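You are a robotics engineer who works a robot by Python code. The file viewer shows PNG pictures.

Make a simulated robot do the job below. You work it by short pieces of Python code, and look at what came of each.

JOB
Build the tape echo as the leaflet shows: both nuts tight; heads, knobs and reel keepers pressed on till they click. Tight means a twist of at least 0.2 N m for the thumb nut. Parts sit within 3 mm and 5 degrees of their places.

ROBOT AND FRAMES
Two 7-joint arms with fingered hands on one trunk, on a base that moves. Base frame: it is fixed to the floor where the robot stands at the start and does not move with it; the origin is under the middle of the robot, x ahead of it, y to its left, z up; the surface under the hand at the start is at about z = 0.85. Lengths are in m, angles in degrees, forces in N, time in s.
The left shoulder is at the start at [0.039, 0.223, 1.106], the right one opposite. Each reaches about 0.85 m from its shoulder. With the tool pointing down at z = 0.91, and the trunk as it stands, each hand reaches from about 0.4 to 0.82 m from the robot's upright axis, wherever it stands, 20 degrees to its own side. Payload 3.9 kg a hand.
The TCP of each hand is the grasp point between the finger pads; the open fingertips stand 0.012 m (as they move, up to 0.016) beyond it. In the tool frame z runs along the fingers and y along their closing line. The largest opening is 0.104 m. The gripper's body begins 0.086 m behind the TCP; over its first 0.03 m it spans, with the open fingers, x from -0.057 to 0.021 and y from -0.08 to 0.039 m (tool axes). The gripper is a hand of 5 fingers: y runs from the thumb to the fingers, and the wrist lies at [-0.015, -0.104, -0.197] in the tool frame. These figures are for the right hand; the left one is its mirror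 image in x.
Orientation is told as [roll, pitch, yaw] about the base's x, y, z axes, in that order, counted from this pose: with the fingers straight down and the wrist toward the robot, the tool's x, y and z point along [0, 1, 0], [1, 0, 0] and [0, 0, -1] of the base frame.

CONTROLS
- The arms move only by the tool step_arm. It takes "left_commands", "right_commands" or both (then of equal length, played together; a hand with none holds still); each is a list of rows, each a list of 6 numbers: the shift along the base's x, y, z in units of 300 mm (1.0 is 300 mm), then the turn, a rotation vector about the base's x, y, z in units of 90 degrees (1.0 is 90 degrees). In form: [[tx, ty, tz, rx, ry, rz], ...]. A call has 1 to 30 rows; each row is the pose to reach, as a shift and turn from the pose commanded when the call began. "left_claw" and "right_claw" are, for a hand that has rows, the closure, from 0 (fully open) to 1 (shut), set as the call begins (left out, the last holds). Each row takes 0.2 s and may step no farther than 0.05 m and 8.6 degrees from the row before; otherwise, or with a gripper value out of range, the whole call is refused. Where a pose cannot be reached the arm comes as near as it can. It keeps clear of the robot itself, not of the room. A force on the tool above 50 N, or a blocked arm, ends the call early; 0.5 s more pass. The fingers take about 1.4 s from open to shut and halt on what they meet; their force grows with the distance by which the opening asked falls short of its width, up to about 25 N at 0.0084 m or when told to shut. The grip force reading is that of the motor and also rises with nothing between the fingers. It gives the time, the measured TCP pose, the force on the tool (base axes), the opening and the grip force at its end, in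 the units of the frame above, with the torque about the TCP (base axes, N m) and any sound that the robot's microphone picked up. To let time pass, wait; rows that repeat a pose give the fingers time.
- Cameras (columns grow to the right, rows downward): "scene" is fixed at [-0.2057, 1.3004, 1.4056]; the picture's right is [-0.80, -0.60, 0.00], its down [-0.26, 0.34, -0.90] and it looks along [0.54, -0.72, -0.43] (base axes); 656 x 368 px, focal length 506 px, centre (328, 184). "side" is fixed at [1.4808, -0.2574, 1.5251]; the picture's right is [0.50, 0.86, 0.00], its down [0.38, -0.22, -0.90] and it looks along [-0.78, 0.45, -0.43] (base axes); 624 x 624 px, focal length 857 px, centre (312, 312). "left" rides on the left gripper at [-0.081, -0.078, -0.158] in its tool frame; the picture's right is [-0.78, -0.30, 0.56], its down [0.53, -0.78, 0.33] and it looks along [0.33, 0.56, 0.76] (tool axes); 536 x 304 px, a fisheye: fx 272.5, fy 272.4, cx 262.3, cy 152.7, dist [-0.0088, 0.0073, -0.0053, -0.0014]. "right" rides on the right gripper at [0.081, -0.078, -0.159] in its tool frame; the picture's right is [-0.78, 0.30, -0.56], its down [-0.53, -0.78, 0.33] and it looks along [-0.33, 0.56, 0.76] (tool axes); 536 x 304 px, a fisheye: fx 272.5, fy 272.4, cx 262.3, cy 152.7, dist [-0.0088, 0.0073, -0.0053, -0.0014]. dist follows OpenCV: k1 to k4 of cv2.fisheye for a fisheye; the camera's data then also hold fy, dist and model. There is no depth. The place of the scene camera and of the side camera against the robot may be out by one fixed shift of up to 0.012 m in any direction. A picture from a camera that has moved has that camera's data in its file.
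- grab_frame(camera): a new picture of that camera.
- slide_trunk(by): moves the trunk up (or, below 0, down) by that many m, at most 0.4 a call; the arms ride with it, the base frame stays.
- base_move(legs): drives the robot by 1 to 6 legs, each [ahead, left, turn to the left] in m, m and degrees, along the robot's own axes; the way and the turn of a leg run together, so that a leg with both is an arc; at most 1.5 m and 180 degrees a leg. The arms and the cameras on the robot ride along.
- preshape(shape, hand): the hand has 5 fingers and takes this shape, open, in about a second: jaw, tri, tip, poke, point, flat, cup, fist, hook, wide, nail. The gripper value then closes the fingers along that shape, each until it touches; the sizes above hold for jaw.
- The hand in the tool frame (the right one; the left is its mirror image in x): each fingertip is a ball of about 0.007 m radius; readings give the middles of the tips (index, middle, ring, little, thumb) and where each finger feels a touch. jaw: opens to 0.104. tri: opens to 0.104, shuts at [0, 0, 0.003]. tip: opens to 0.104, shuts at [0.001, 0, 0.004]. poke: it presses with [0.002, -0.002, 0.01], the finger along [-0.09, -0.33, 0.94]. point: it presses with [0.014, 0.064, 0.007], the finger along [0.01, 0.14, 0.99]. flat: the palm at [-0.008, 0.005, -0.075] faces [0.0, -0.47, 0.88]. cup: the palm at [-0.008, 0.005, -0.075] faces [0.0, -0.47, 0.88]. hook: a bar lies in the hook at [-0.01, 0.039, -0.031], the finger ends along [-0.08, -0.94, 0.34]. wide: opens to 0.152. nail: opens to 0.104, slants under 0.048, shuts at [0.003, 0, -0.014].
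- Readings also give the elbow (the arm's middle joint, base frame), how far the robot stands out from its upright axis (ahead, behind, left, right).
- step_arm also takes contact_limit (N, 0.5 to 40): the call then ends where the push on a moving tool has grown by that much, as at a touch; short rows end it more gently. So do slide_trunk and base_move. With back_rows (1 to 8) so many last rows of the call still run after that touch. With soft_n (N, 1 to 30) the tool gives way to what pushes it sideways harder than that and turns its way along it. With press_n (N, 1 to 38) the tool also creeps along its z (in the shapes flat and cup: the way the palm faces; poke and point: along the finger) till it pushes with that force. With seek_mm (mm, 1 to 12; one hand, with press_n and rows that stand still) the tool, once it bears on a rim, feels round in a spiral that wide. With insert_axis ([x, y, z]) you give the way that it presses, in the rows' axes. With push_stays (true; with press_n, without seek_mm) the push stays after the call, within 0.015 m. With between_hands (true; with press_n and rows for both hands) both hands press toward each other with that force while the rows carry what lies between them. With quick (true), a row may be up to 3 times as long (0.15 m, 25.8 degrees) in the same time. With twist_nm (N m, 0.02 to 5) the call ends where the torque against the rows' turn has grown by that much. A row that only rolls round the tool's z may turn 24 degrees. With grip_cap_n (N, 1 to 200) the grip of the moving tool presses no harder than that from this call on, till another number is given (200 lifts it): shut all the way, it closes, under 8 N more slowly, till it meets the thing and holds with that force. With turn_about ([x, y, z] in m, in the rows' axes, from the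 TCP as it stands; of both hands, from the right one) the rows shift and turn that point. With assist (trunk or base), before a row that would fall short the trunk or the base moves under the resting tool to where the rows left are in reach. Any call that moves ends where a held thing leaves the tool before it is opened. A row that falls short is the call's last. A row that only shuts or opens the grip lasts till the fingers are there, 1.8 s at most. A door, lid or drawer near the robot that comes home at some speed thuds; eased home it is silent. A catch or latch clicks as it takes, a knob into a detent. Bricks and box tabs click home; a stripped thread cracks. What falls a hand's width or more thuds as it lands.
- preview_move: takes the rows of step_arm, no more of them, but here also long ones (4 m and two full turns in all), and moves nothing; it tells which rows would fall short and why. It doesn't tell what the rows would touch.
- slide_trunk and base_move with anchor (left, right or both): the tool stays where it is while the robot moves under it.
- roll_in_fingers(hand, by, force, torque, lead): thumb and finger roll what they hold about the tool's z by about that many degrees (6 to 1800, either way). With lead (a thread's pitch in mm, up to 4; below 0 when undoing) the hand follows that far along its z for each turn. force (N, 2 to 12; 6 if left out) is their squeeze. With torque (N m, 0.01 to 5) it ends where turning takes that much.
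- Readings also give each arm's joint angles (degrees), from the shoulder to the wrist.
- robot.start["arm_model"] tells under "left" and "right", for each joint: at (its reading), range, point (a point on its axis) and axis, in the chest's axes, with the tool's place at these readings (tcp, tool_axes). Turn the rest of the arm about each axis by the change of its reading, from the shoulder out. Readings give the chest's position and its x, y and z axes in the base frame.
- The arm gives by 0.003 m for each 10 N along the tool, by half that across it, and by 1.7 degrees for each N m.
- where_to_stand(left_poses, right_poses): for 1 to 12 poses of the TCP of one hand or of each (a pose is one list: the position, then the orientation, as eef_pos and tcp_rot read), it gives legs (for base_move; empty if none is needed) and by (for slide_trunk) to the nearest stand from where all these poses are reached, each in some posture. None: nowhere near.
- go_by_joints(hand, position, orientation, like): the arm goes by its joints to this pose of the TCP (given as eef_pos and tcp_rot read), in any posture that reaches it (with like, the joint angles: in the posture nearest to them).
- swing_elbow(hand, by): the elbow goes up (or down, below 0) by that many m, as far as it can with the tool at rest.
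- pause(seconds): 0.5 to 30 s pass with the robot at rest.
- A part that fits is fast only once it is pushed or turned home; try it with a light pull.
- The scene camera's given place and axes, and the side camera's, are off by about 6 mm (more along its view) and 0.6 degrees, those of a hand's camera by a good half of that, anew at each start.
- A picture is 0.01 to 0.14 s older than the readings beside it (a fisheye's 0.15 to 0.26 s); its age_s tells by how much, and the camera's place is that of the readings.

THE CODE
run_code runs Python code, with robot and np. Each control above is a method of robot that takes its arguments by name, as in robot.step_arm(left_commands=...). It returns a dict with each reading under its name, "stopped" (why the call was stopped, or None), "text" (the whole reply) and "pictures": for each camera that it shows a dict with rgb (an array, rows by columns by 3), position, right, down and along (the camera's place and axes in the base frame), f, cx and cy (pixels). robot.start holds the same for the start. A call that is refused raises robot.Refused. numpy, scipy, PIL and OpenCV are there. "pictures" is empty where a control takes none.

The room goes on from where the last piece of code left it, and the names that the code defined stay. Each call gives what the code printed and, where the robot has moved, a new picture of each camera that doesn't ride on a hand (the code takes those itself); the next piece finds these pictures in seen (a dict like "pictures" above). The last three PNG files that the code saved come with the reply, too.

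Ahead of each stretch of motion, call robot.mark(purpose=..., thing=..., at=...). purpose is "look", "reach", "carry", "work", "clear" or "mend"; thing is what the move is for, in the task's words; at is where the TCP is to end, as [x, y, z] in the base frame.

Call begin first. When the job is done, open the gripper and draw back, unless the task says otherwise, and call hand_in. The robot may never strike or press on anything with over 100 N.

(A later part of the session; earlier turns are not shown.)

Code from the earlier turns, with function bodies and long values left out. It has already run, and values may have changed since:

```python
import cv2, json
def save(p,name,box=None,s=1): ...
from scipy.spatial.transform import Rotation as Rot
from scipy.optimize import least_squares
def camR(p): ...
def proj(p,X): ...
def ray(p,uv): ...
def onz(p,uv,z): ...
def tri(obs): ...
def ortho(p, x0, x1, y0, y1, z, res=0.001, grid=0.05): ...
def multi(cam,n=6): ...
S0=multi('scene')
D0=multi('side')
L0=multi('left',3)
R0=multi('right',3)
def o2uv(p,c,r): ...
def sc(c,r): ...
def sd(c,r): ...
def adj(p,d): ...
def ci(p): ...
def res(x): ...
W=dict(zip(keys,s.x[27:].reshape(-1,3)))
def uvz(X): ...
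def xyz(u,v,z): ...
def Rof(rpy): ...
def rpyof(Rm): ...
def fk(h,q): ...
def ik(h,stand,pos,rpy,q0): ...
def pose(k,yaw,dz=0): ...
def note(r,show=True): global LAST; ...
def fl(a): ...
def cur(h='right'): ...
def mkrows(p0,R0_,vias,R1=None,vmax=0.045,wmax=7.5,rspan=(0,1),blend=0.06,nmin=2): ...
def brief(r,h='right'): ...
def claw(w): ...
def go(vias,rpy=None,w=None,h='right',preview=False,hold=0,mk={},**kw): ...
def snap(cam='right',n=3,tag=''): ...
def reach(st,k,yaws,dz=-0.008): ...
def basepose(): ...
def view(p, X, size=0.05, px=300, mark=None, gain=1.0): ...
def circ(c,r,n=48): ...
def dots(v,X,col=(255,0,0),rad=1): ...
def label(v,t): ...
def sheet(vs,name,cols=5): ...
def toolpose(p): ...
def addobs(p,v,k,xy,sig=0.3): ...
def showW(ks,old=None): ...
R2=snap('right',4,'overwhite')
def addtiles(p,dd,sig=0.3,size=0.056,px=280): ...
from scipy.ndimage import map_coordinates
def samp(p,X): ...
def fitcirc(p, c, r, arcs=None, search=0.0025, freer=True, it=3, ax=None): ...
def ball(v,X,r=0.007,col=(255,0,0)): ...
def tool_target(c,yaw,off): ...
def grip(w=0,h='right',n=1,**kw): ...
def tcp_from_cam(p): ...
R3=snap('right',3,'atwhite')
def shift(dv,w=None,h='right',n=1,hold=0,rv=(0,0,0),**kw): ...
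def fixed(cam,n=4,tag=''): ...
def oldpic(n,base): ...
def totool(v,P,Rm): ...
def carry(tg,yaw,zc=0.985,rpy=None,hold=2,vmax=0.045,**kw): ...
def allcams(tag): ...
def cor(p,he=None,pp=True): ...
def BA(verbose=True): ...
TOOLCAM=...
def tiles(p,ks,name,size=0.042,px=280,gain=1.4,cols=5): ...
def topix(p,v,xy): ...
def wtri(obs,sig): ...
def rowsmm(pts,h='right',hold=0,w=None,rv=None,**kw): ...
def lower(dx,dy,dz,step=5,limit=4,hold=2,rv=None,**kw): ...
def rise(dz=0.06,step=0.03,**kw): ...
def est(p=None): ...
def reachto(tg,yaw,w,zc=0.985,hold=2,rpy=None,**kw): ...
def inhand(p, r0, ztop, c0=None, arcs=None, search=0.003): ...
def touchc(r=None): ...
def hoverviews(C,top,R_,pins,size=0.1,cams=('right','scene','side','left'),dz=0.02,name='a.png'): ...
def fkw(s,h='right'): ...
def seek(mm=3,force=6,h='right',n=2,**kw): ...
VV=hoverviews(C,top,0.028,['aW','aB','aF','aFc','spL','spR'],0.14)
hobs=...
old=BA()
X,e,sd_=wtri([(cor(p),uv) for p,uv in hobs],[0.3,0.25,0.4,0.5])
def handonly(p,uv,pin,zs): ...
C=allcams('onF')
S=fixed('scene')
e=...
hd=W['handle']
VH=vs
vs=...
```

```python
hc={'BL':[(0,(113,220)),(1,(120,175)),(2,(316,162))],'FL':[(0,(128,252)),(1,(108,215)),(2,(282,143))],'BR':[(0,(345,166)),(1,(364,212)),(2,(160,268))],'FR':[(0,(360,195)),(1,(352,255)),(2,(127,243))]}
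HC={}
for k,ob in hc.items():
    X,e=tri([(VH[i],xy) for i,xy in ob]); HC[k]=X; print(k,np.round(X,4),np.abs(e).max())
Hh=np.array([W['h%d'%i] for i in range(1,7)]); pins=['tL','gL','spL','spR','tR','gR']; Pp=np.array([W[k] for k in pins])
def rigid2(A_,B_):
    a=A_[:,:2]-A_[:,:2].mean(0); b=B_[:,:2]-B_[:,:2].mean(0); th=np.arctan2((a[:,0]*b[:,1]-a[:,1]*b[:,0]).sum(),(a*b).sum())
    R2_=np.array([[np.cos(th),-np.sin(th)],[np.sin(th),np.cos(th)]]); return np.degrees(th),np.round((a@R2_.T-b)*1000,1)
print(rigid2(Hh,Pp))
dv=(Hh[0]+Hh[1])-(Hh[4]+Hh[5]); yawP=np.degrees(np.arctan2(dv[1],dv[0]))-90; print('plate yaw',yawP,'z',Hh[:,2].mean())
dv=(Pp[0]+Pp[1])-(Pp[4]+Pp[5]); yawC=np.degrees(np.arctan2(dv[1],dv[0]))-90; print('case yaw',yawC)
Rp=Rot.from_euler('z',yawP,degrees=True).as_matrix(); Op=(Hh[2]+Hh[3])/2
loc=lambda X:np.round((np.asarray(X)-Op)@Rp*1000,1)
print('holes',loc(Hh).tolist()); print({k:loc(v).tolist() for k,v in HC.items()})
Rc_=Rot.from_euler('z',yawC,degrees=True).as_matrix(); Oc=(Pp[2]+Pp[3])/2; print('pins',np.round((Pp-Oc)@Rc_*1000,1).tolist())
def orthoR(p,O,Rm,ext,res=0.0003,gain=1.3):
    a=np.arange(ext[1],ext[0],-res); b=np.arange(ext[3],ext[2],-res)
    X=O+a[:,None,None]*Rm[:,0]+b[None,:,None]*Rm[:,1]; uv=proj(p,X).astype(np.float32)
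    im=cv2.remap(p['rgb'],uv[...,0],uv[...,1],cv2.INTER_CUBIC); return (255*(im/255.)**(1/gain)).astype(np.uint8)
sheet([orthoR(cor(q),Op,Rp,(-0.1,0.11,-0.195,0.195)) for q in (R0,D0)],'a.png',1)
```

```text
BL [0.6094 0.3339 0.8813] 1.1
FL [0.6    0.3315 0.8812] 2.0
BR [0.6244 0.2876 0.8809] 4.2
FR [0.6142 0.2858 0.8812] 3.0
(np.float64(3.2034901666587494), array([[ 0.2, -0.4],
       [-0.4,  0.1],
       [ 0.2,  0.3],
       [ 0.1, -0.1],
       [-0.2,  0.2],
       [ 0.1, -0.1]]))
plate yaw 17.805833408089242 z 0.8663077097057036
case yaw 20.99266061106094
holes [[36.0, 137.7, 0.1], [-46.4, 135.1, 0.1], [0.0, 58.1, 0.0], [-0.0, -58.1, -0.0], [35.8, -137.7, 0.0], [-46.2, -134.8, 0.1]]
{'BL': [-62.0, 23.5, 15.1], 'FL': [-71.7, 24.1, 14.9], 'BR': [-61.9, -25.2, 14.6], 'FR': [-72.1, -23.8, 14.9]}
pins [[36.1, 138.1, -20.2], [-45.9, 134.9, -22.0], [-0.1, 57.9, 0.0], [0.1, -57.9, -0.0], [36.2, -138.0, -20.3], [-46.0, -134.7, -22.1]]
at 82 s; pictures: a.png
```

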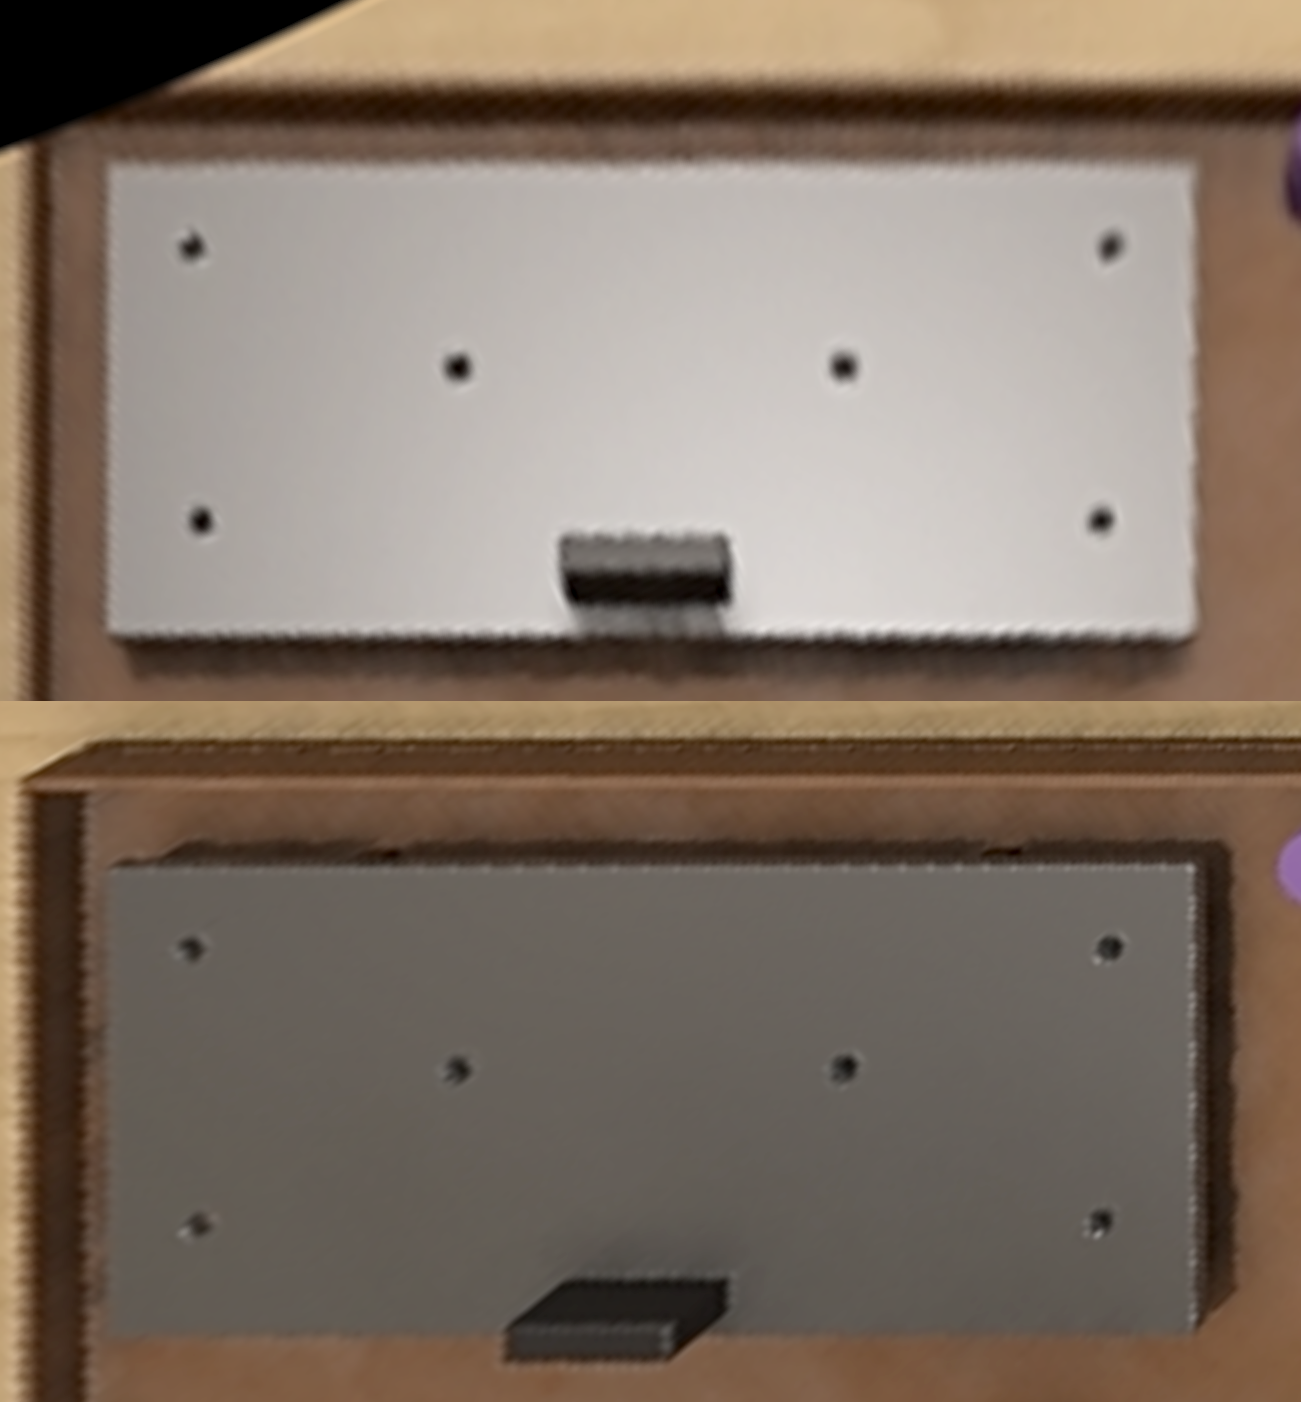

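```python
PL=lambda a,b,z=0:Op+Rp@np.array([a,b,z])/1000
tgH=PL(-67.8,0); tgH[2]=0.8782; rpyH=[0,-13,yawP]
vias=[xyz(0.55,0.36,0.965),tgH+[0,0,0.075],tgH+[0,0,0.022]]
t=go(vias,rpyH,preview=True,mk=dict(rspan=(0.03,0.85),blend=0.08))
assert 'every row is in reach' in t
robot.mark(purpose='reach',thing='deck plate, by its grip block',at=fl(tgH))
r=go(vias,rpyH,w=0.026,hold=4,mk=dict(rspan=(0.03,0.85),blend=0.08)); print(r['right_joint angles'],r['right_fingertips'])
p=snap('right',3,'overplate'); print(np.round((est(p)-tgH)*1000,1))
q=cor(p); v=view(q,PL(-67,0,8),0.09,700,gain=1.6); dots(v,[PL(a,b,z) for a in (-72,-62) for b in (-24.5,24.5) for z in (0,15)],rad=2); dots(v,[PL(-80,b) for b in range(-50,51,10)],(0,255,255))
save(v,'a.png'); save(p,'b.png',s=2.5)
```

```text
19 rows; every row is in reach
right fingertips at the last pose, as now bent (base frame): [[0.645, 0.332, 0.904], [0.651, 0.314, 0.904], [0.6, 0.281, 0.951], [0.601, 0.27, 0.958], [0.574, 0.3, 0.887]]
t 87.3 stopped: None | pos [0.612, 0.3126, 0.9002] rot [0.6, -13.1, 18.0] F [0.0, -0.5, -1.4] T [0.01, 0.0, -0.01] w 0.0265 g 0.0
   extra {'left_mean force': [-0.04, -0.11, 0.02], 'right_mean force': [0.0, -0.12, 0.06], "right joints allow a turn about the tool's z of": [140.0, 0.0]}
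[94.3, 86.3, -95.8, 79.5, -103.0, 34.3, -160.9] [[0.0084, 0.0198, 0.0036], [-0.0101, 0.0208, 0.0045], [-0.0253, -0.0063, -0.0547], [-0.0372, -0.0081, -0.0613], [-0.0003, -0.0208, 0.0022]]
[ 0.2  1.9 21.6]
at 87 s; pictures: scene, side, a.png, b.png
```

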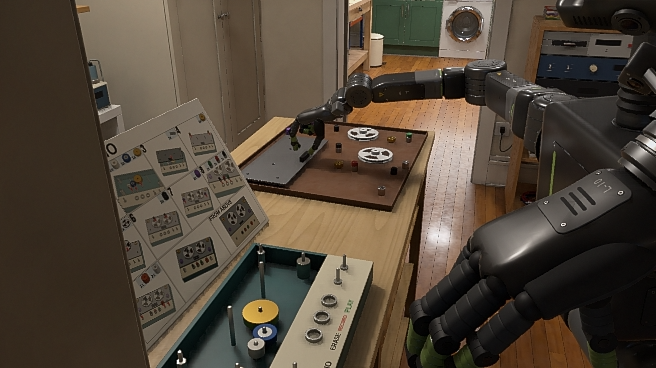

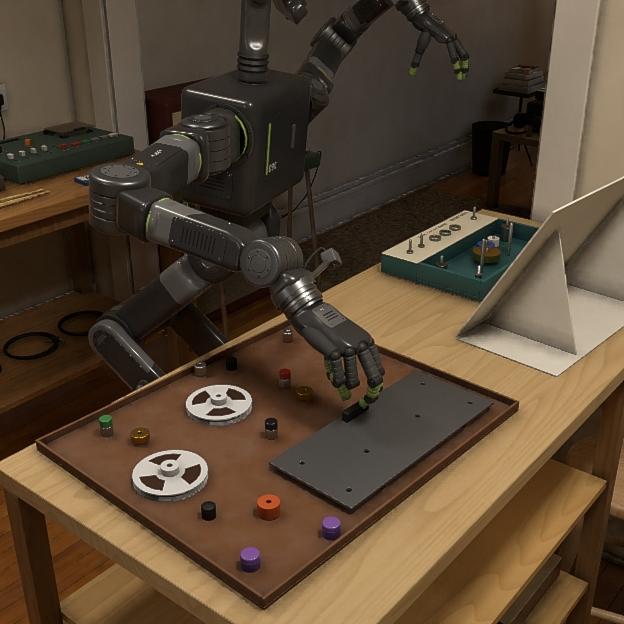

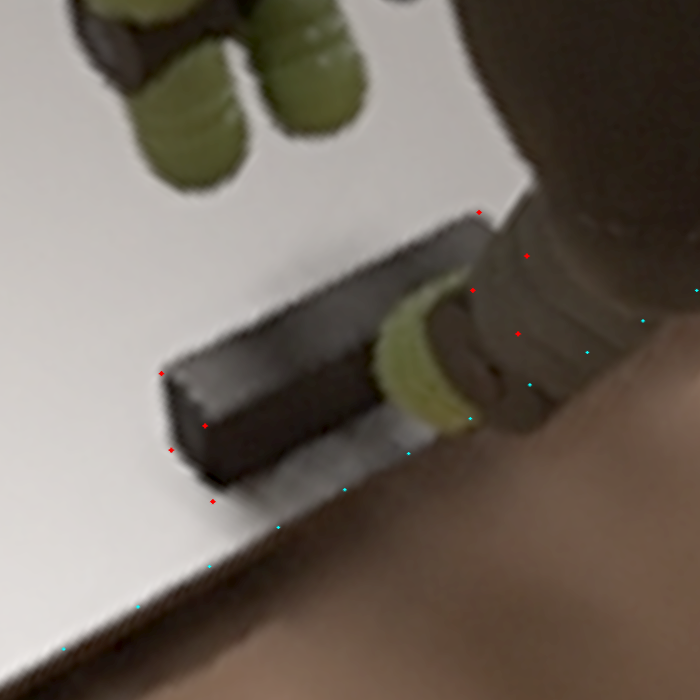

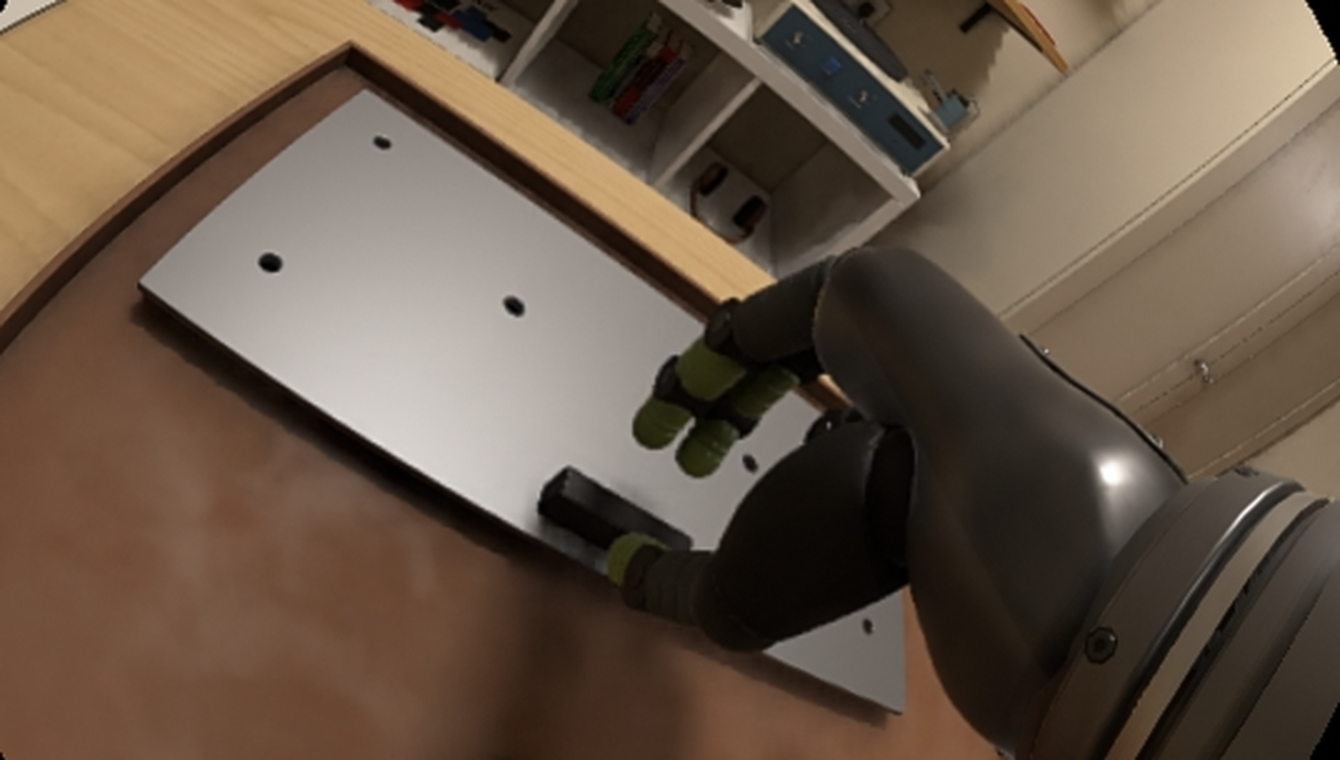

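```python
HL=np.array([[36,138,0],[-46,135,0],[0,58,0],[0,-58,0],[36,-138,0],[-46,-135,0]])/1000
def blob(p,uv,rad=6,dark=True):
    g=p['rgb'].astype(float).mean(2); u0,v0=uv
    for it in range(3):
        x0,x1=int(round(u0-rad)),int(round(u0+rad))+1; y0,y1=int(round(v0-rad)),int(round(v0+rad))+1
        if x0<0 or y0<0 or x1>g.shape[1] or y1>g.shape[0]: return None
        sub=g[y0:y1,x0:x1]; yy,xx=np.mgrid[y0:y1,x0:x1]; rr=np.hypot(xx-u0,yy-v0)
        ring=(rr>rad-1.5)&(rr<=rad+0.5); A_=np.c_[np.ones(ring.sum()),xx[ring]-u0,yy[ring]-v0]; co=np.linalg.lstsq(A_,sub[ring],rcond=None)[0]
        dlt=(co[0]+co[1]*(xx-u0)+co[2]*(yy-v0)-sub)*(1 if dark else -1); dlt[rr>rad]=0
        m=dlt.max(); wgt=np.clip(dlt-0.25*m,0,0.45*m)
        u0,v0=(wgt*xx).sum()/wgt.sum(),(wgt*yy).sum()/wgt.sum()
    return np.array([u0,v0])
def platepnp(obs,R_,O_):
    f=lambda x:np.concatenate([(proj(p,O_+x[:3]+Rot.from_rotvec(x[3:]).as_matrix()@R_@L_)-uv)/s for p,L_,uv,s in obs])
    o=least_squares(f,np.zeros(6),x_scale=0.001); cov=np.linalg.inv(o.jac.T@o.jac)
    return Rot.from_rotvec(o.x[3:]).as_matrix()@R_,O_+o.x[:3],np.round(o.fun,1),np.sqrt(np.diag(cov))
TCAM=cor(TOOLCAM['right'])
def plate_in_tool(p,guess,ids,init):
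    obs=[(TCAM,HL[i],blob(p,g,7),0.2) for i,g in zip(ids,guess)]
    R_,O_,e,sd=platepnp(obs,*init); print('res',e,'sd',np.round(sd[:3]*1000,2),np.round(np.degrees(sd[3:]),2)); return R_,O_,obs
a,b=tcp_from_cam(p)
g5=np.array([(382,142),(270,262),(513,306),(750,463),(868,626)])/2.5-0.3
Rpt,Opt,ob5=plate_in_tool(p,g5,[0,1,2,3,5],(b.T@Rp,b.T@(Op-a)))
print('tool in plate frame',np.round(-Rpt.T@Opt*1000,1),np.round(rpyof(Rpt.T),2))
print('plate in world',np.round(a+b@Opt,4),Op,np.round(Rot.from_matrix(b@Rpt).as_euler('xyz',degrees=True),2))
```

```text
res [ 0.   0.2 -0.2 -0.2 -0.1 -0.   0.6  0.2 -0.4 -0.2] sd [0.12 0.18 0.23] [0.27 0.2  0.11]
tool in plate frame [-68.1   0.9  33.3] [  0.54 -12.82  -0.07]
plate in world [0.6758 0.3308 0.8663] [0.67560409 0.33053267 0.86626686] [-0.03 -0.14 17.77]
at 87 s; pictures: none, as the robot has not moved
```

```python
d_=Rp@np.array([0.3,-0.4,-19.8]); rv=Rp@np.array([-0.5,0,0])
r=rowsmm([d_*f for f in (0.2,0.5,0.8,1)],rv=[rv*f for f in (0.5,1,1,1)],w=0.017,hold=3,contact_limit=4)
p=snap('right',3,'atplate'); a,b=tcp_from_cam(p)
def replate(p,R_,O_,ids=(0,1,2,3,5)):
    return plate_in_tool(p,[proj(TCAM,O_+R_@HL[i]) for i in ids],ids,(R_,O_))
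Rpt,Opt,ob5=replate(p,b.T@Rp,b.T@(Op-a)); print('tool in plate frame',np.round(-Rpt.T@Opt*1000,1),np.round(rpyof(Rpt.T),2)); print(r['right_fingertips'])
save(p,'b.png',s=2.5)
```

```text
t 88.9 stopped: None | pos [0.6106, 0.3113, 0.8796] rot [0.0, -13.3, 18.0] F [0.0, -0.4, 1.3] T [0.01, 0.0, 0.02] w 0.0177 g 0.1
   extra {'left_mean force': [0.38, -0.32, 0.19], 'right_mean force': [0.01, -0.22, 1.11], 'right_touch': [None, None, None, None, [0.0002, -0.0149, 0.0101]], "right joints allow a turn about the tool's z of": [140.0, 0.0]}
   moved [ -1.4  -1.3 -20.6]
res [-1.3  1.7 -0.2 -0.7  0.7 -0.5  3.  -0.9 -2.5  0.6] sd [0.11 0.18 0.2 ] [0.23 0.17 0.11]
tool in plate frame [-68.3   1.3  12.1] [  0.26 -13.37  -0.06]
[[0.0084, 0.015, 0.004], [-0.0087, 0.0165, 0.0033], [-0.0253, -0.0063, -0.0547], [-0.0359, -0.0077, -0.0607], [-0.0002, -0.0163, 0.0037]]
at 89 s; pictures: scene, side, b.png
```

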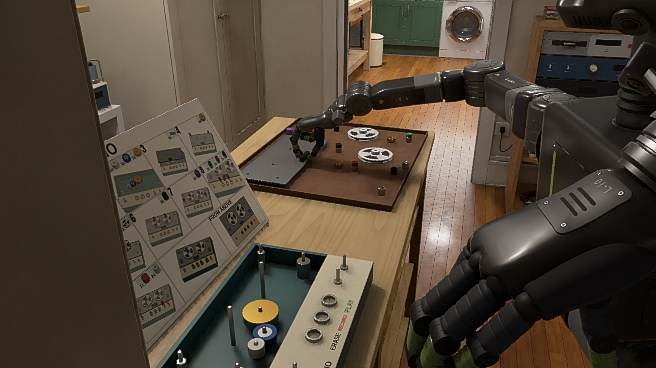

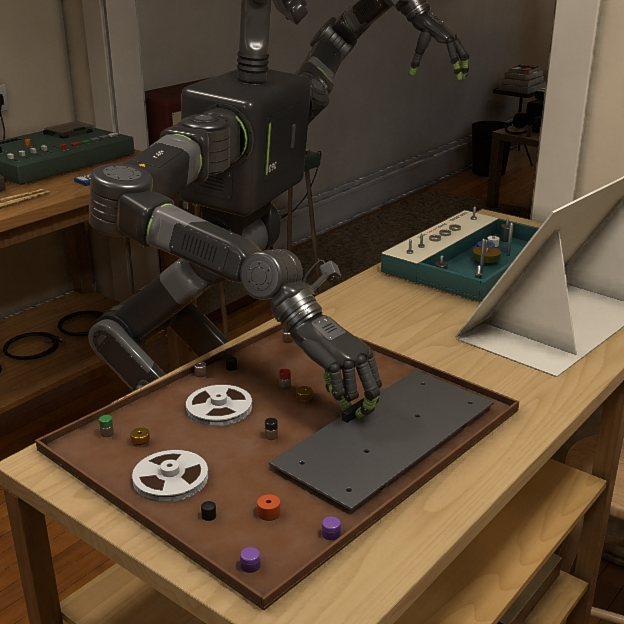

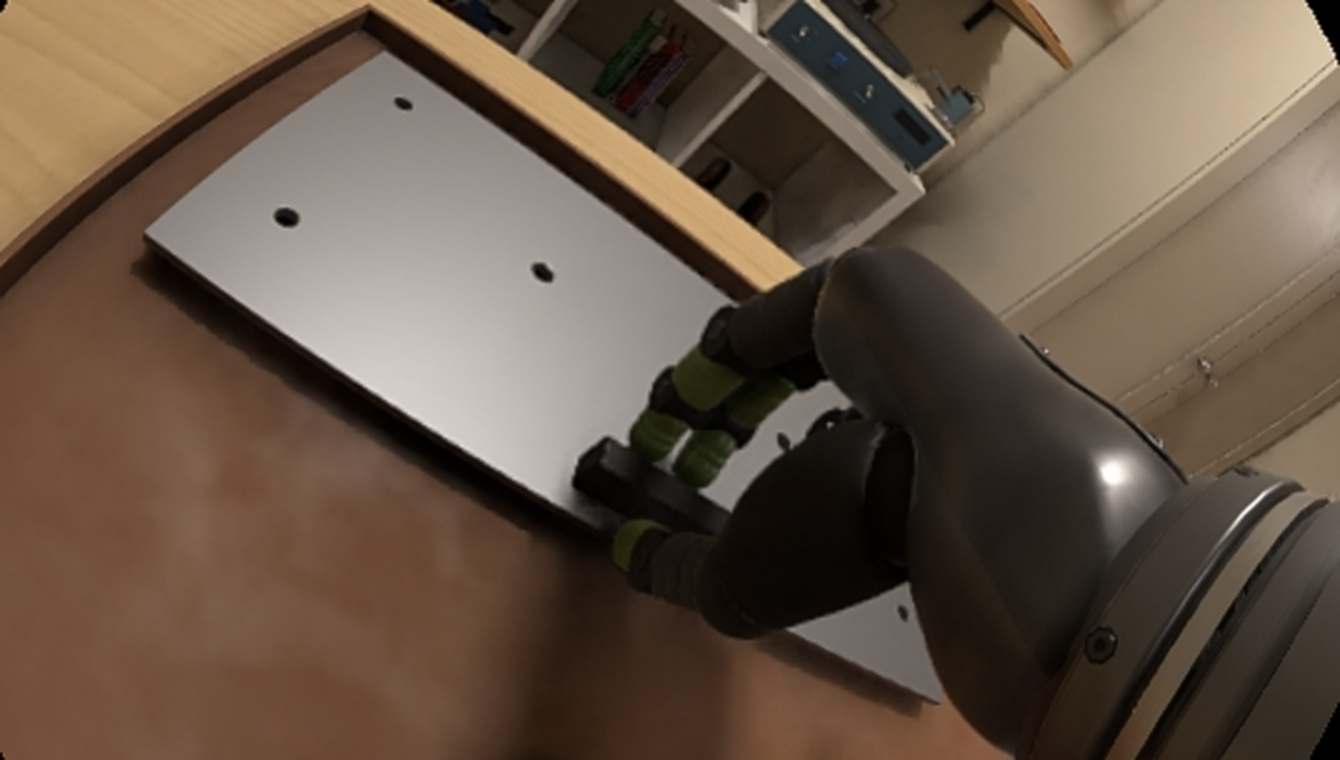

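```python
r=rowsmm([[0.2,-0.4,-0.7]],w=0,hold=5,grip_cap_n=200); print(r['right_fingertips'])
p=snap('right',3,'gripplate')
Rpt,Opt,ob5=replate(p,Rpt,Opt,(0,1,2,5)); print('tool in plate frame',np.round(-Rpt.T@Opt*1000,1),np.round(rpyof(Rpt.T),2))
robot.mark(purpose='carry',thing='deck plate',at=fl(Oc+Rc_@np.array([-0.068,0,-0.023])))
r=rowsmm([[0,0,z] for z in (2,5,8,11,14,16)],hold=4); print(r['right_fingertips'])
p=snap('right',3,'liftplate'); save(p,'b.png',s=2.5)
Dn=fixed('side'); S=fixed('scene'); sheet([view(cor(Dn),PL(-10,0),0.36,700,gain=1.5),view(cor(S),PL(-10,0),0.3,700,gain=1.5)],'a.png',2)
```

```text
t 90.6 stopped: None | pos [0.6101, 0.3095, 0.8798] rot [-0.3, -12.8, 17.6] F [-0.3, 0.0, 3.9] T [-0.08, 0.32, -0.16] w 0.0068 g 24.6
   extra {'left_mean force': [0.16, -0.09, -0.18], 'right_mean force': [-0.59, 0.09, 2.46], 'right_touch': [[0.0105, 0.0075, 0.0037], [-0.0088, 0.0072, 0.0019], None, None, [-0.0035, -0.0143, 0.0103]], "right joints allow a turn about the tool's z of": [140.0, 0.0]}
   moved [-0.5 -1.8  0.2]
[[0.0112, 0.0107, 0.0039], [-0.0094, 0.0115, 0.0033], [-0.0248, -0.0066, -0.0643], [-0.0362, -0.0058, -0.069], [0.0005, -0.012, 0.0034]]
res [-0.2  0.7 -0.5  0.   1.1 -0.8 -0.4  0.2] sd [0.13 0.22 0.23] [0.26 0.19 0.11]
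tool in plate frame [-68.9   0.7  12.4] [  0.02 -12.47  -0.67]
t 93.4 stopped: None | pos [0.6122, 0.3105, 0.8941] rot [-0.1, -13.2, 17.9] F [0.7, 0.1, -3.6] T [-0.13, 0.23, 0.01] w 0.0057 g 24.9
   extra {'left_mean force': [0.09, 0.02, 0.05], 'right_mean force': [0.05, -0.25, -5.04], 'right_touch': [[0.0073, 0.0073, 0.0019], [-0.0053, 0.0084, 0.0032], None, None, [-0.0012, -0.0129, 0.0101]], "right joints allow a turn about the tool's z of": [140.0, 0.0]}
   moved [ 2.1  1.  14.3]
[[0.0079, 0.0102, 0.0051], [-0.004, 0.0119, 0.0044], [-0.0245, -0.0033, -0.0658], [-0.0373, -0.0051, -0.0719], [0.0005, -0.0119, 0.0028]]
at 93 s; pictures: scene, side, b.png, a.png
```

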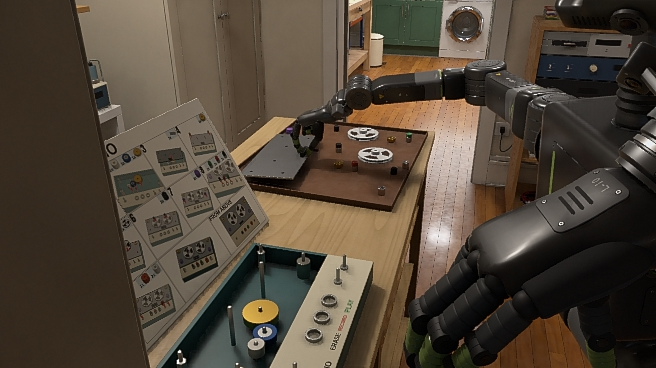

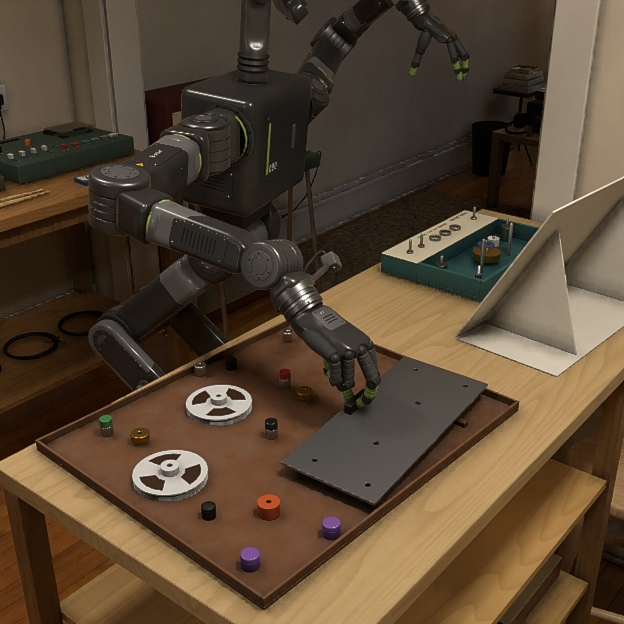

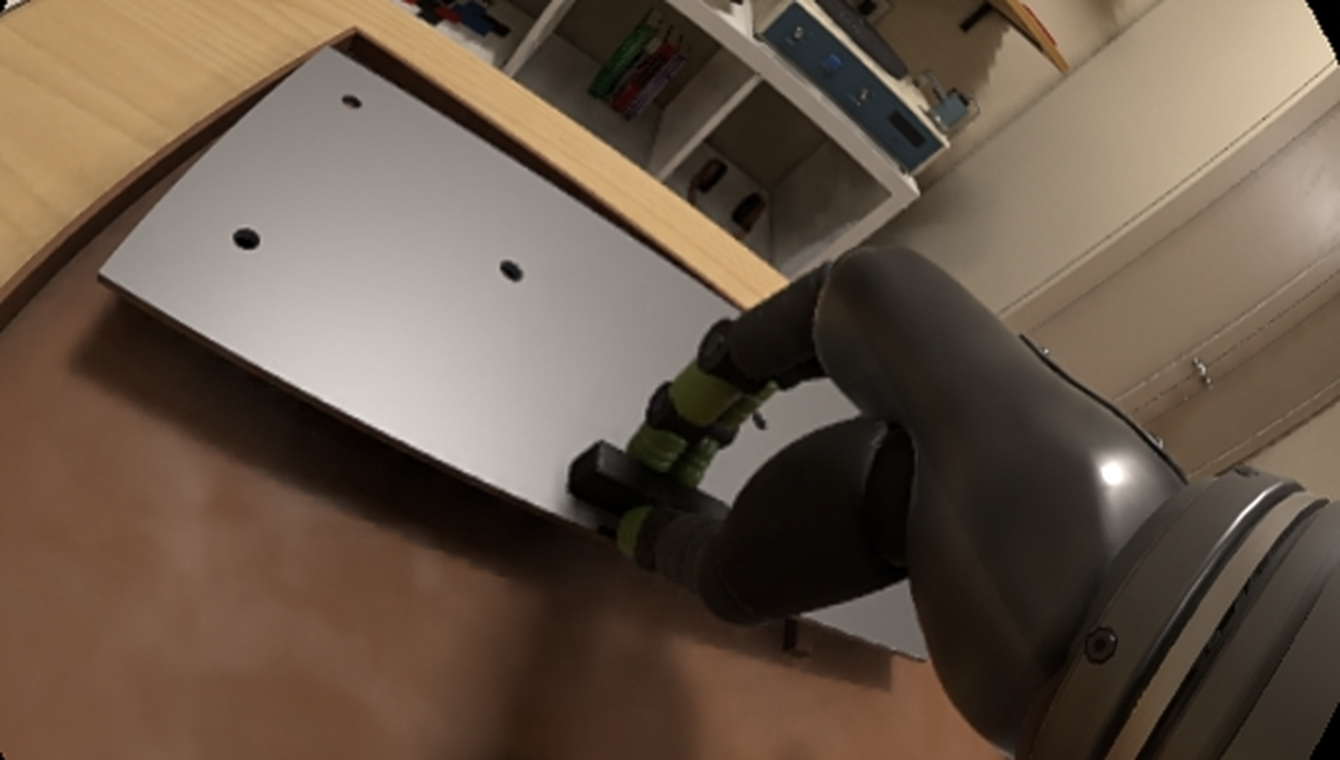

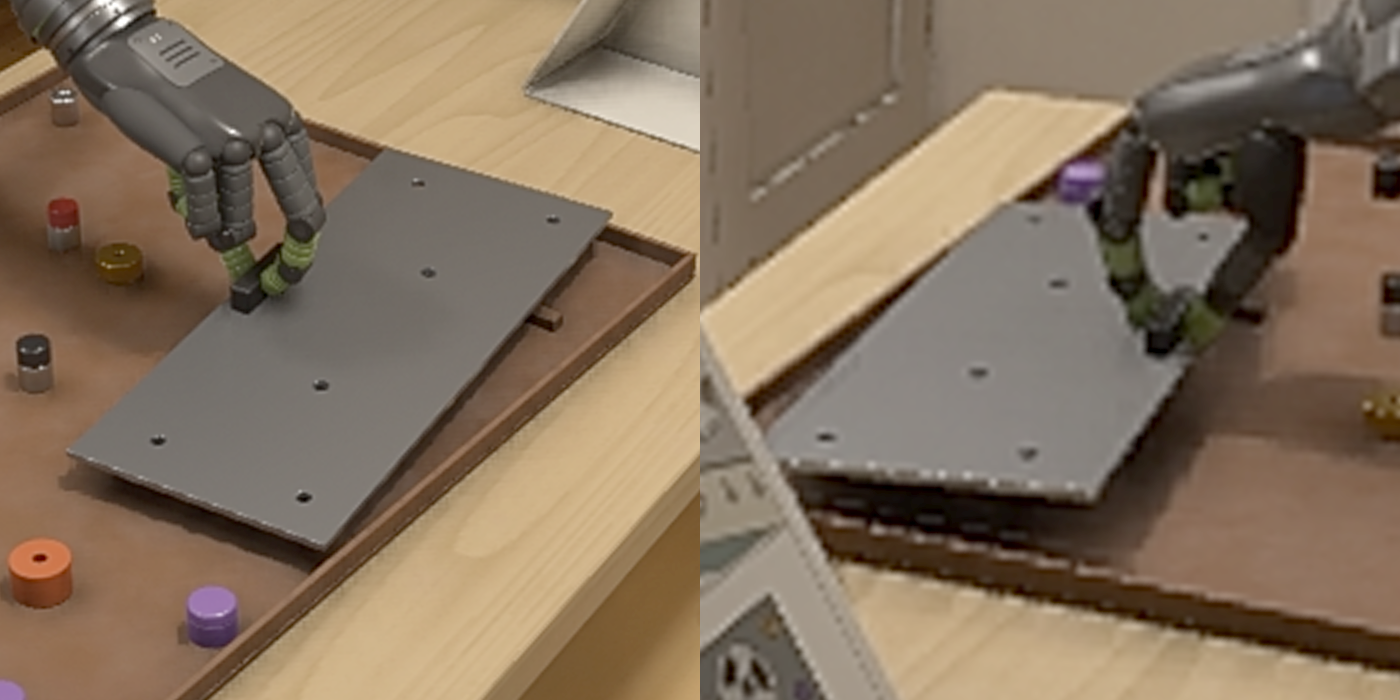

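```python
def plate_state(p,g=None,ids=(0,1,2),show=True):
    global Rpt,Opt
    g=[proj(TCAM,Opt+Rpt@HL[i]) for i in ids] if g is None else g
    obs=[(TCAM,HL[i],blob(p,x,7),0.2) for i,x in zip(ids,g)]
    Rpt,Opt,e,sd=platepnp(obs,Rpt,Opt); a,b=tcp_from_cam(p)
    if show: print('holes',[np.round(o[2],2).tolist() for o in obs],'tool in plate',np.round(-Rpt.T@Opt*1000,1),np.round(rpyof(Rpt.T),2),'| world',np.round(a+b@Opt,4),np.round(Rot.from_matrix(b@Rpt).as_euler('xyz',degrees=True),2))
    return obs
plate_state(p,np.array([(351,101),(246,238),(511,270)])/2.5-0.3)
vD=view(cor(Dn),PL(-10,0),0.36,700); vS=view(cor(S),PL(-10,0),0.3,700)
obs=[(vD,HL[i],np.array(x,float),1.0) for i,x in enumerate([(553,219),(419,182),(429,272),(321,385),(304,497),(158,440)])]+[(vS,HL[i],np.array(x,float),1.5) for i,x in enumerate([(126,437),(328,453),(279,372),(358,284),(335,218),(503,236)])]
R_,O_,e,sd=platepnp(obs,Rp,Op); print(np.round(O_,4),np.round(Rot.from_matrix(R_).as_euler('xyz',degrees=True),2),e)
print('corners z',[np.round(O_+R_@np.array([a_,b_,-4])/1000,4).tolist() for a_ in (-80,61) for b_ in (163,-163)])
r=note(robot.pause(seconds=1.0)); brief(r); print(r['right_fingertips'])
p=snap('right',2,'liftplate2'); plate_state(p);
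```

```text
holes [[140.29, 40.15], [98.18, 95.28], [203.99, 107.97]] tool in plate [-69.    0.5  14.6] [ -1.63 -14.27  -7.03] | world [0.673  0.3391 0.8775] [ 1.62  1.14 25.15]
[0.6724 0.3398 0.8792] [ 1.56  1.55 25.31] [ 0.2  0.2 -1.   0.8 -0.9 -0.5 -0.2 -0.2 -0.1 -0.3  0.  -0.3 -0.3 -0.7
 -0.1 -0.  -1.6  0.8  0.3 -1.3 -0.6  1.7 -0.   0. ]
corners z [[0.5304, 0.453, 0.8818], [0.6695, 0.1584, 0.8729], [0.6578, 0.5133, 0.8779], [0.7969, 0.2186, 0.8691]]
t 94.4 stopped: None | pos [0.6122, 0.3104, 0.8941] rot [-0.1, -13.2, 17.9] F [-0.5, -0.1, -4.9] T [-0.12, 0.28, 0.01] w 0.0066 g 25.3
   extra {'left_mean force': [-0.2, -0.11, -0.17], 'right_mean force': [0.18, 0.32, -4.78], 'right_touch': [[0.0087, 0.0074, 0.0025], [-0.0125, 0.0085, 0.0029], None, None, [-0.0051, -0.0138, 0.0118]]}
[[0.0083, 0.0116, 0.0038], [-0.0123, 0.0121, 0.0037], [-0.0245, -0.0033, -0.0658], [-0.0373, -0.0051, -0.0719], [0.0006, -0.0114, 0.0033]]
holes [[141.87, 38.72], [98.98, 93.1], [204.87, 107.22]] tool in plate [-68.6   0.1  14.1] [ -1.98 -14.11  -6.41] | world [0.6728 0.3386 0.8782] [ 1.93  0.95 24.62]
at 94 s; pictures: scene, side
```

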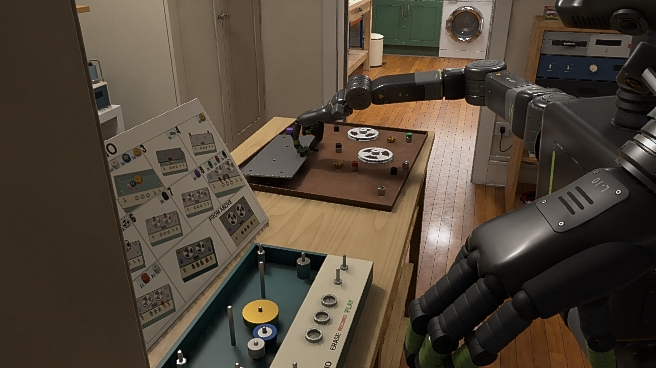

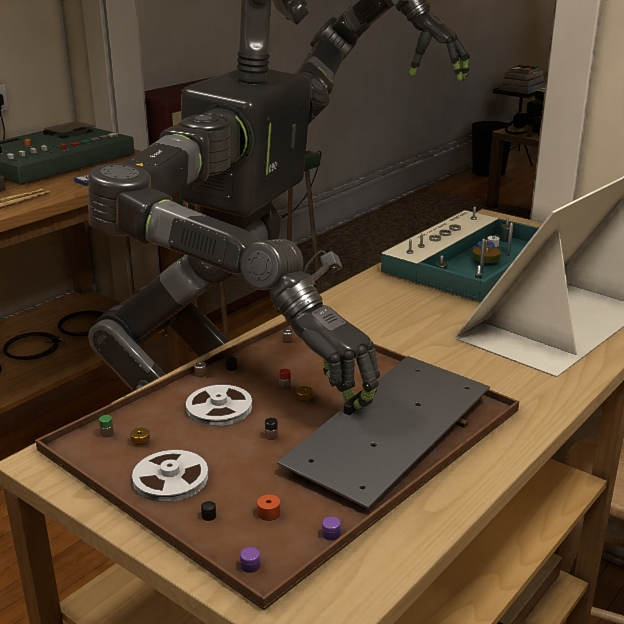

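```python
import time
def track(p,ids=(0,1,2)):
    global Rpt,Opt
    g=cv2.GaussianBlur(p['rgb'].astype(np.float32).mean(2),(0,0),1.5); bg=cv2.medianBlur(p['rgb'],21).astype(np.float32).mean(2); dk=bg-g
    best=None; piv=Opt+Rpt@np.array([-0.067,0,0.008])
    for yw in np.arange(-16,16.1,0.5):
      for rl in np.arange(-4,4.1,1):
        for pt in (-2,0,2):
            R_=Rpt@Rot.from_euler('xyz',[rl,pt,yw],degrees=True).as_matrix(); O_=piv-R_@np.array([-0.067,0,0.008])
            uv=proj(TCAM,O_+HL[list(ids)]@R_.T); s=map_coordinates(dk,[uv[:,1],uv[:,0]],order=1); s=np.minimum(s,60).sum()+2*s.min()
            if best is None or s>best[0]: best=(s,uv)
    return best[1]
for i in range(8):
    q=robot.grab_frame(camera='right')['pictures']['right']; q['cam']='right'
    print(round(q['age_s'],2),end=' '); plate_state(q,track(q))
```

```text
0.2 holes [[141.87, 38.73], [98.98, 93.11], [204.86, 107.23]] tool in plate [-68.6   0.1  14.1] [ -1.97 -14.11  -6.41] | world [0.6728 0.3386 0.8782] [ 1.93  0.96 24.62]
0.2 holes [[141.87, 38.72], [98.98, 93.11], [204.86, 107.22]] tool in plate [-68.6   0.1  14.2] [ -1.98 -14.1   -6.41] | world [0.6728 0.3387 0.8782] [ 1.93  0.95 24.62]
0.2 holes [[141.88, 38.72], [98.97, 93.11], [204.86, 107.22]] tool in plate [-68.6   0.1  14.1] [ -1.97 -14.1   -6.4 ] | world [0.6728 0.3386 0.8782] [ 1.92  0.95 24.61]
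0.2 holes [[141.87, 38.72], [98.98, 93.1], [204.87, 107.23]] tool in plate [-68.6   0.1  14.1] [ -1.98 -14.12  -6.41] | world [0.6728 0.3386 0.8782] [ 1.93  0.96 24.62]
0.2 holes [[141.87, 38.72], [98.98, 93.11], [204.87, 107.23]] tool in plate [-68.6   0.1  14.1] [ -1.97 -14.11  -6.41] | world [0.6728 0.3386 0.8782] [ 1.93  0.96 24.62]
0.2 holes [[141.87, 38.71], [98.98, 93.1], [204.87, 107.23]] tool in plate [-68.6   0.1  14.1] [ -1.98 -14.11  -6.41] | world [0.6728 0.3386 0.8782] [ 1.94  0.96 24.62]
0.2 holes [[141.86, 38.72], [98.98, 93.11], [204.87, 107.23]] tool in plate [-68.6   0.1  14.1] [ -1.98 -14.12  -6.42] | world [0.6728 0.3386 0.8782] [ 1.93  0.96 24.63]
0.2 holes [[141.86, 38.72], [98.98, 93.11], [204.87, 107.23]] tool in plate [-68.6   0.1  14.1] [ -1.97 -14.12  -6.41] | world [0.6728 0.3386 0.8782] [ 1.93  0.97 24.62]
at 94 s; pictures: none, as the robot has not moved
```

```python
def trackw(q,R0_,O0,ids,rad=3):
    g=cv2.GaussianBlur(q['rgb'].astype(np.float32).mean(2),(0,0),1.0); bg=cv2.medianBlur(q['rgb'],11).astype(np.float32).mean(2); dk=bg-g
    best=None; piv=O0+R0_@np.array([-0.067,0,0.008])
    for yw in np.arange(-14,14.1,0.4):
      for rl in np.arange(-3,3.1,0.5):
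        for pt in (-1.5,0,1.5):
            R_=R0_@Rot.from_euler('xyz',[rl,pt,yw],degrees=True).as_matrix(); O_=piv-R_@np.array([-0.067,0,0.008])
            uv=proj(q,O_+HL[list(ids)]@R_.T); s=np.minimum(map_coordinates(dk,[uv[:,1],uv[:,0]],order=1),12).sum()
            if best is None or s>best[0]: best=(s,np.round(Rot.from_matrix(R_).as_euler('xyz',degrees=True),1))
    return best
for dt in (0,0.5,0.55,0.6,0.7,0.8):
    if dt: r=note(robot.pause(seconds=dt))
    q=snap('right',1,'osc'); plate_state(q,track(q),show=False); a,b=tcp_from_cam(q)
    dn=cor(fixed('side',2))
    print(r['clock'],'hand',round(q['age_s'],2),np.round(Rot.from_matrix(b@Rpt).as_euler('xyz',degrees=True),2),np.round(-Rpt.T@Opt*1000,1),'side',round(dn['age_s'],2),trackw(dn,R_,O_,range(6)),r['right_wrist_torque'],[r['right_fingertips'][i] for i in (0,1,4)])
```

```text
94.4 hand 0.2 [ 1.93  0.96 24.62] [-68.6   0.1  14.1] side 0.06 (np.float32(72.0), array([ 2.5,  3.1, 22.1])) [-0.12, 0.28, 0.01] [[0.0083, 0.0116, 0.0038], [-0.0123, 0.0121, 0.0037], [0.0006, -0.0114, 0.0033]]
94.9 hand 0.2 [1.5  0.54 9.24] [-69.4  -3.   14.8] side 0.1 (np.float32(62.062584), array([ 0.6,  3.4, 11.3])) [-0.1, 0.18, 0.04] [[0.0098, 0.0143, 0.0049], [-0.0082, 0.0111, 0.0041], [0.0058, -0.0084, 0.0021]]
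95.5 hand 0.2 [-0.49  6.31  9.41] [-69.4  -3.1  14.7] side 0.1 (np.float32(34.893684), array([ 0.6,  3.4, 11.3])) [-0.09, 0.21, 0.01] [[0.0115, 0.0135, 0.0054], [-0.0103, 0.0104, 0.0025], [0.0059, -0.0083, 0.0018]]
96.1 hand 0.2 [-0.43  6.19  9.55] [-69.5  -1.7  14.7] side 0.1 (np.float32(30.690372), array([ 3.2, -0.1, 28.9])) [-0.01, 0.17, 0.02] [[0.0101, 0.0124, 0.0048], [-0.0134, 0.0105, 0.0032], [0.0035, -0.0089, 0.0023]]
96.8 hand 0.2 [-0.43  6.08 10.02] [-70.3  -0.6  15.2] side 0.07 (np.float32(31.574677), array([ 1.6,  3.4, 11.3])) [0.0, 0.16, -0.03] [[0.0074, 0.013, 0.0057], [-0.0113, 0.0116, 0.0045], [0.0022, -0.0086, 0.0026]]
97.6 hand 0.2 [-0.24  5.63 11.97] [-70.3   1.   15.8] side 0.06 (np.float32(39.062286), array([ 4.1,  1.9, 11.3])) [-0.02, 0.2, -0.01] [[0.007, 0.0123, 0.0047], [-0.0113, 0.0116, 0.0045], [0.0002, -0.0083, 0.0031]]
at 98 s; pictures: scene, side
```

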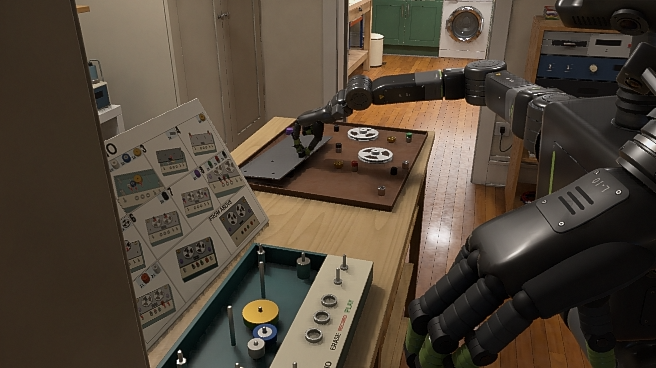

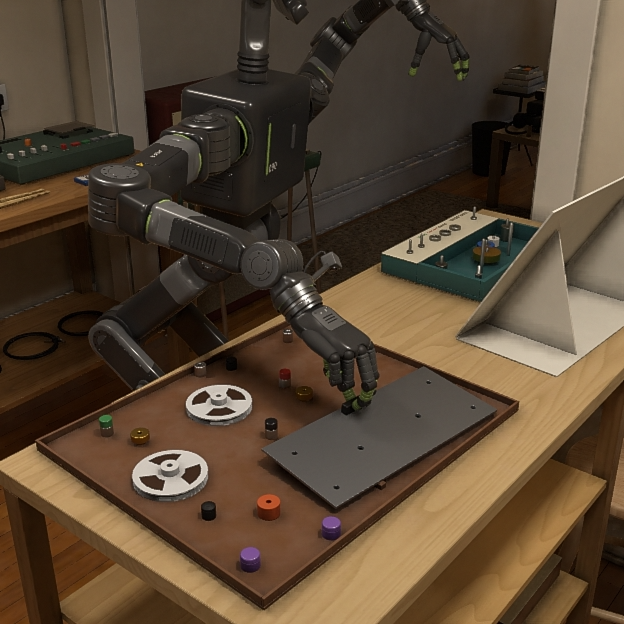

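```python
robot.mark(purpose='mend',thing='deck plate: lay it down to grip it across its width',at=fl(cur()[0]+Rp@np.array([-0.013,0,-0.015])))
r=rowsmm([Rp@np.array(x) for x in ([-3,0,-1],[-7,0,-3],[-11,0,-6],[-13,0,-9],[-13,0,-12],[-13,0,-15.5])],hold=1)
q=snap('right',1,'down'); save(q,'b.png',s=2.5)
```

```text
t 99.3 stopped: None | pos [0.5989, 0.3059, 0.8826] rot [-0.4, -13.5, 17.7] F [0.1, -0.3, 1.9] T [0.01, 0.05, -0.1] w 0.0052 g 25.0
   extra {'right_touch': [[0.0093, 0.0067, 0.0032], [-0.0109, 0.0063, 0.0025], None, None, [-0.0011, -0.0062, 0.0041]], "right joints allow a turn about the tool's z of": [150.0, 0.0]}
   moved [-12.4  -4.  -11.9]
at 99 s; pictures: scene, side, b.png
```

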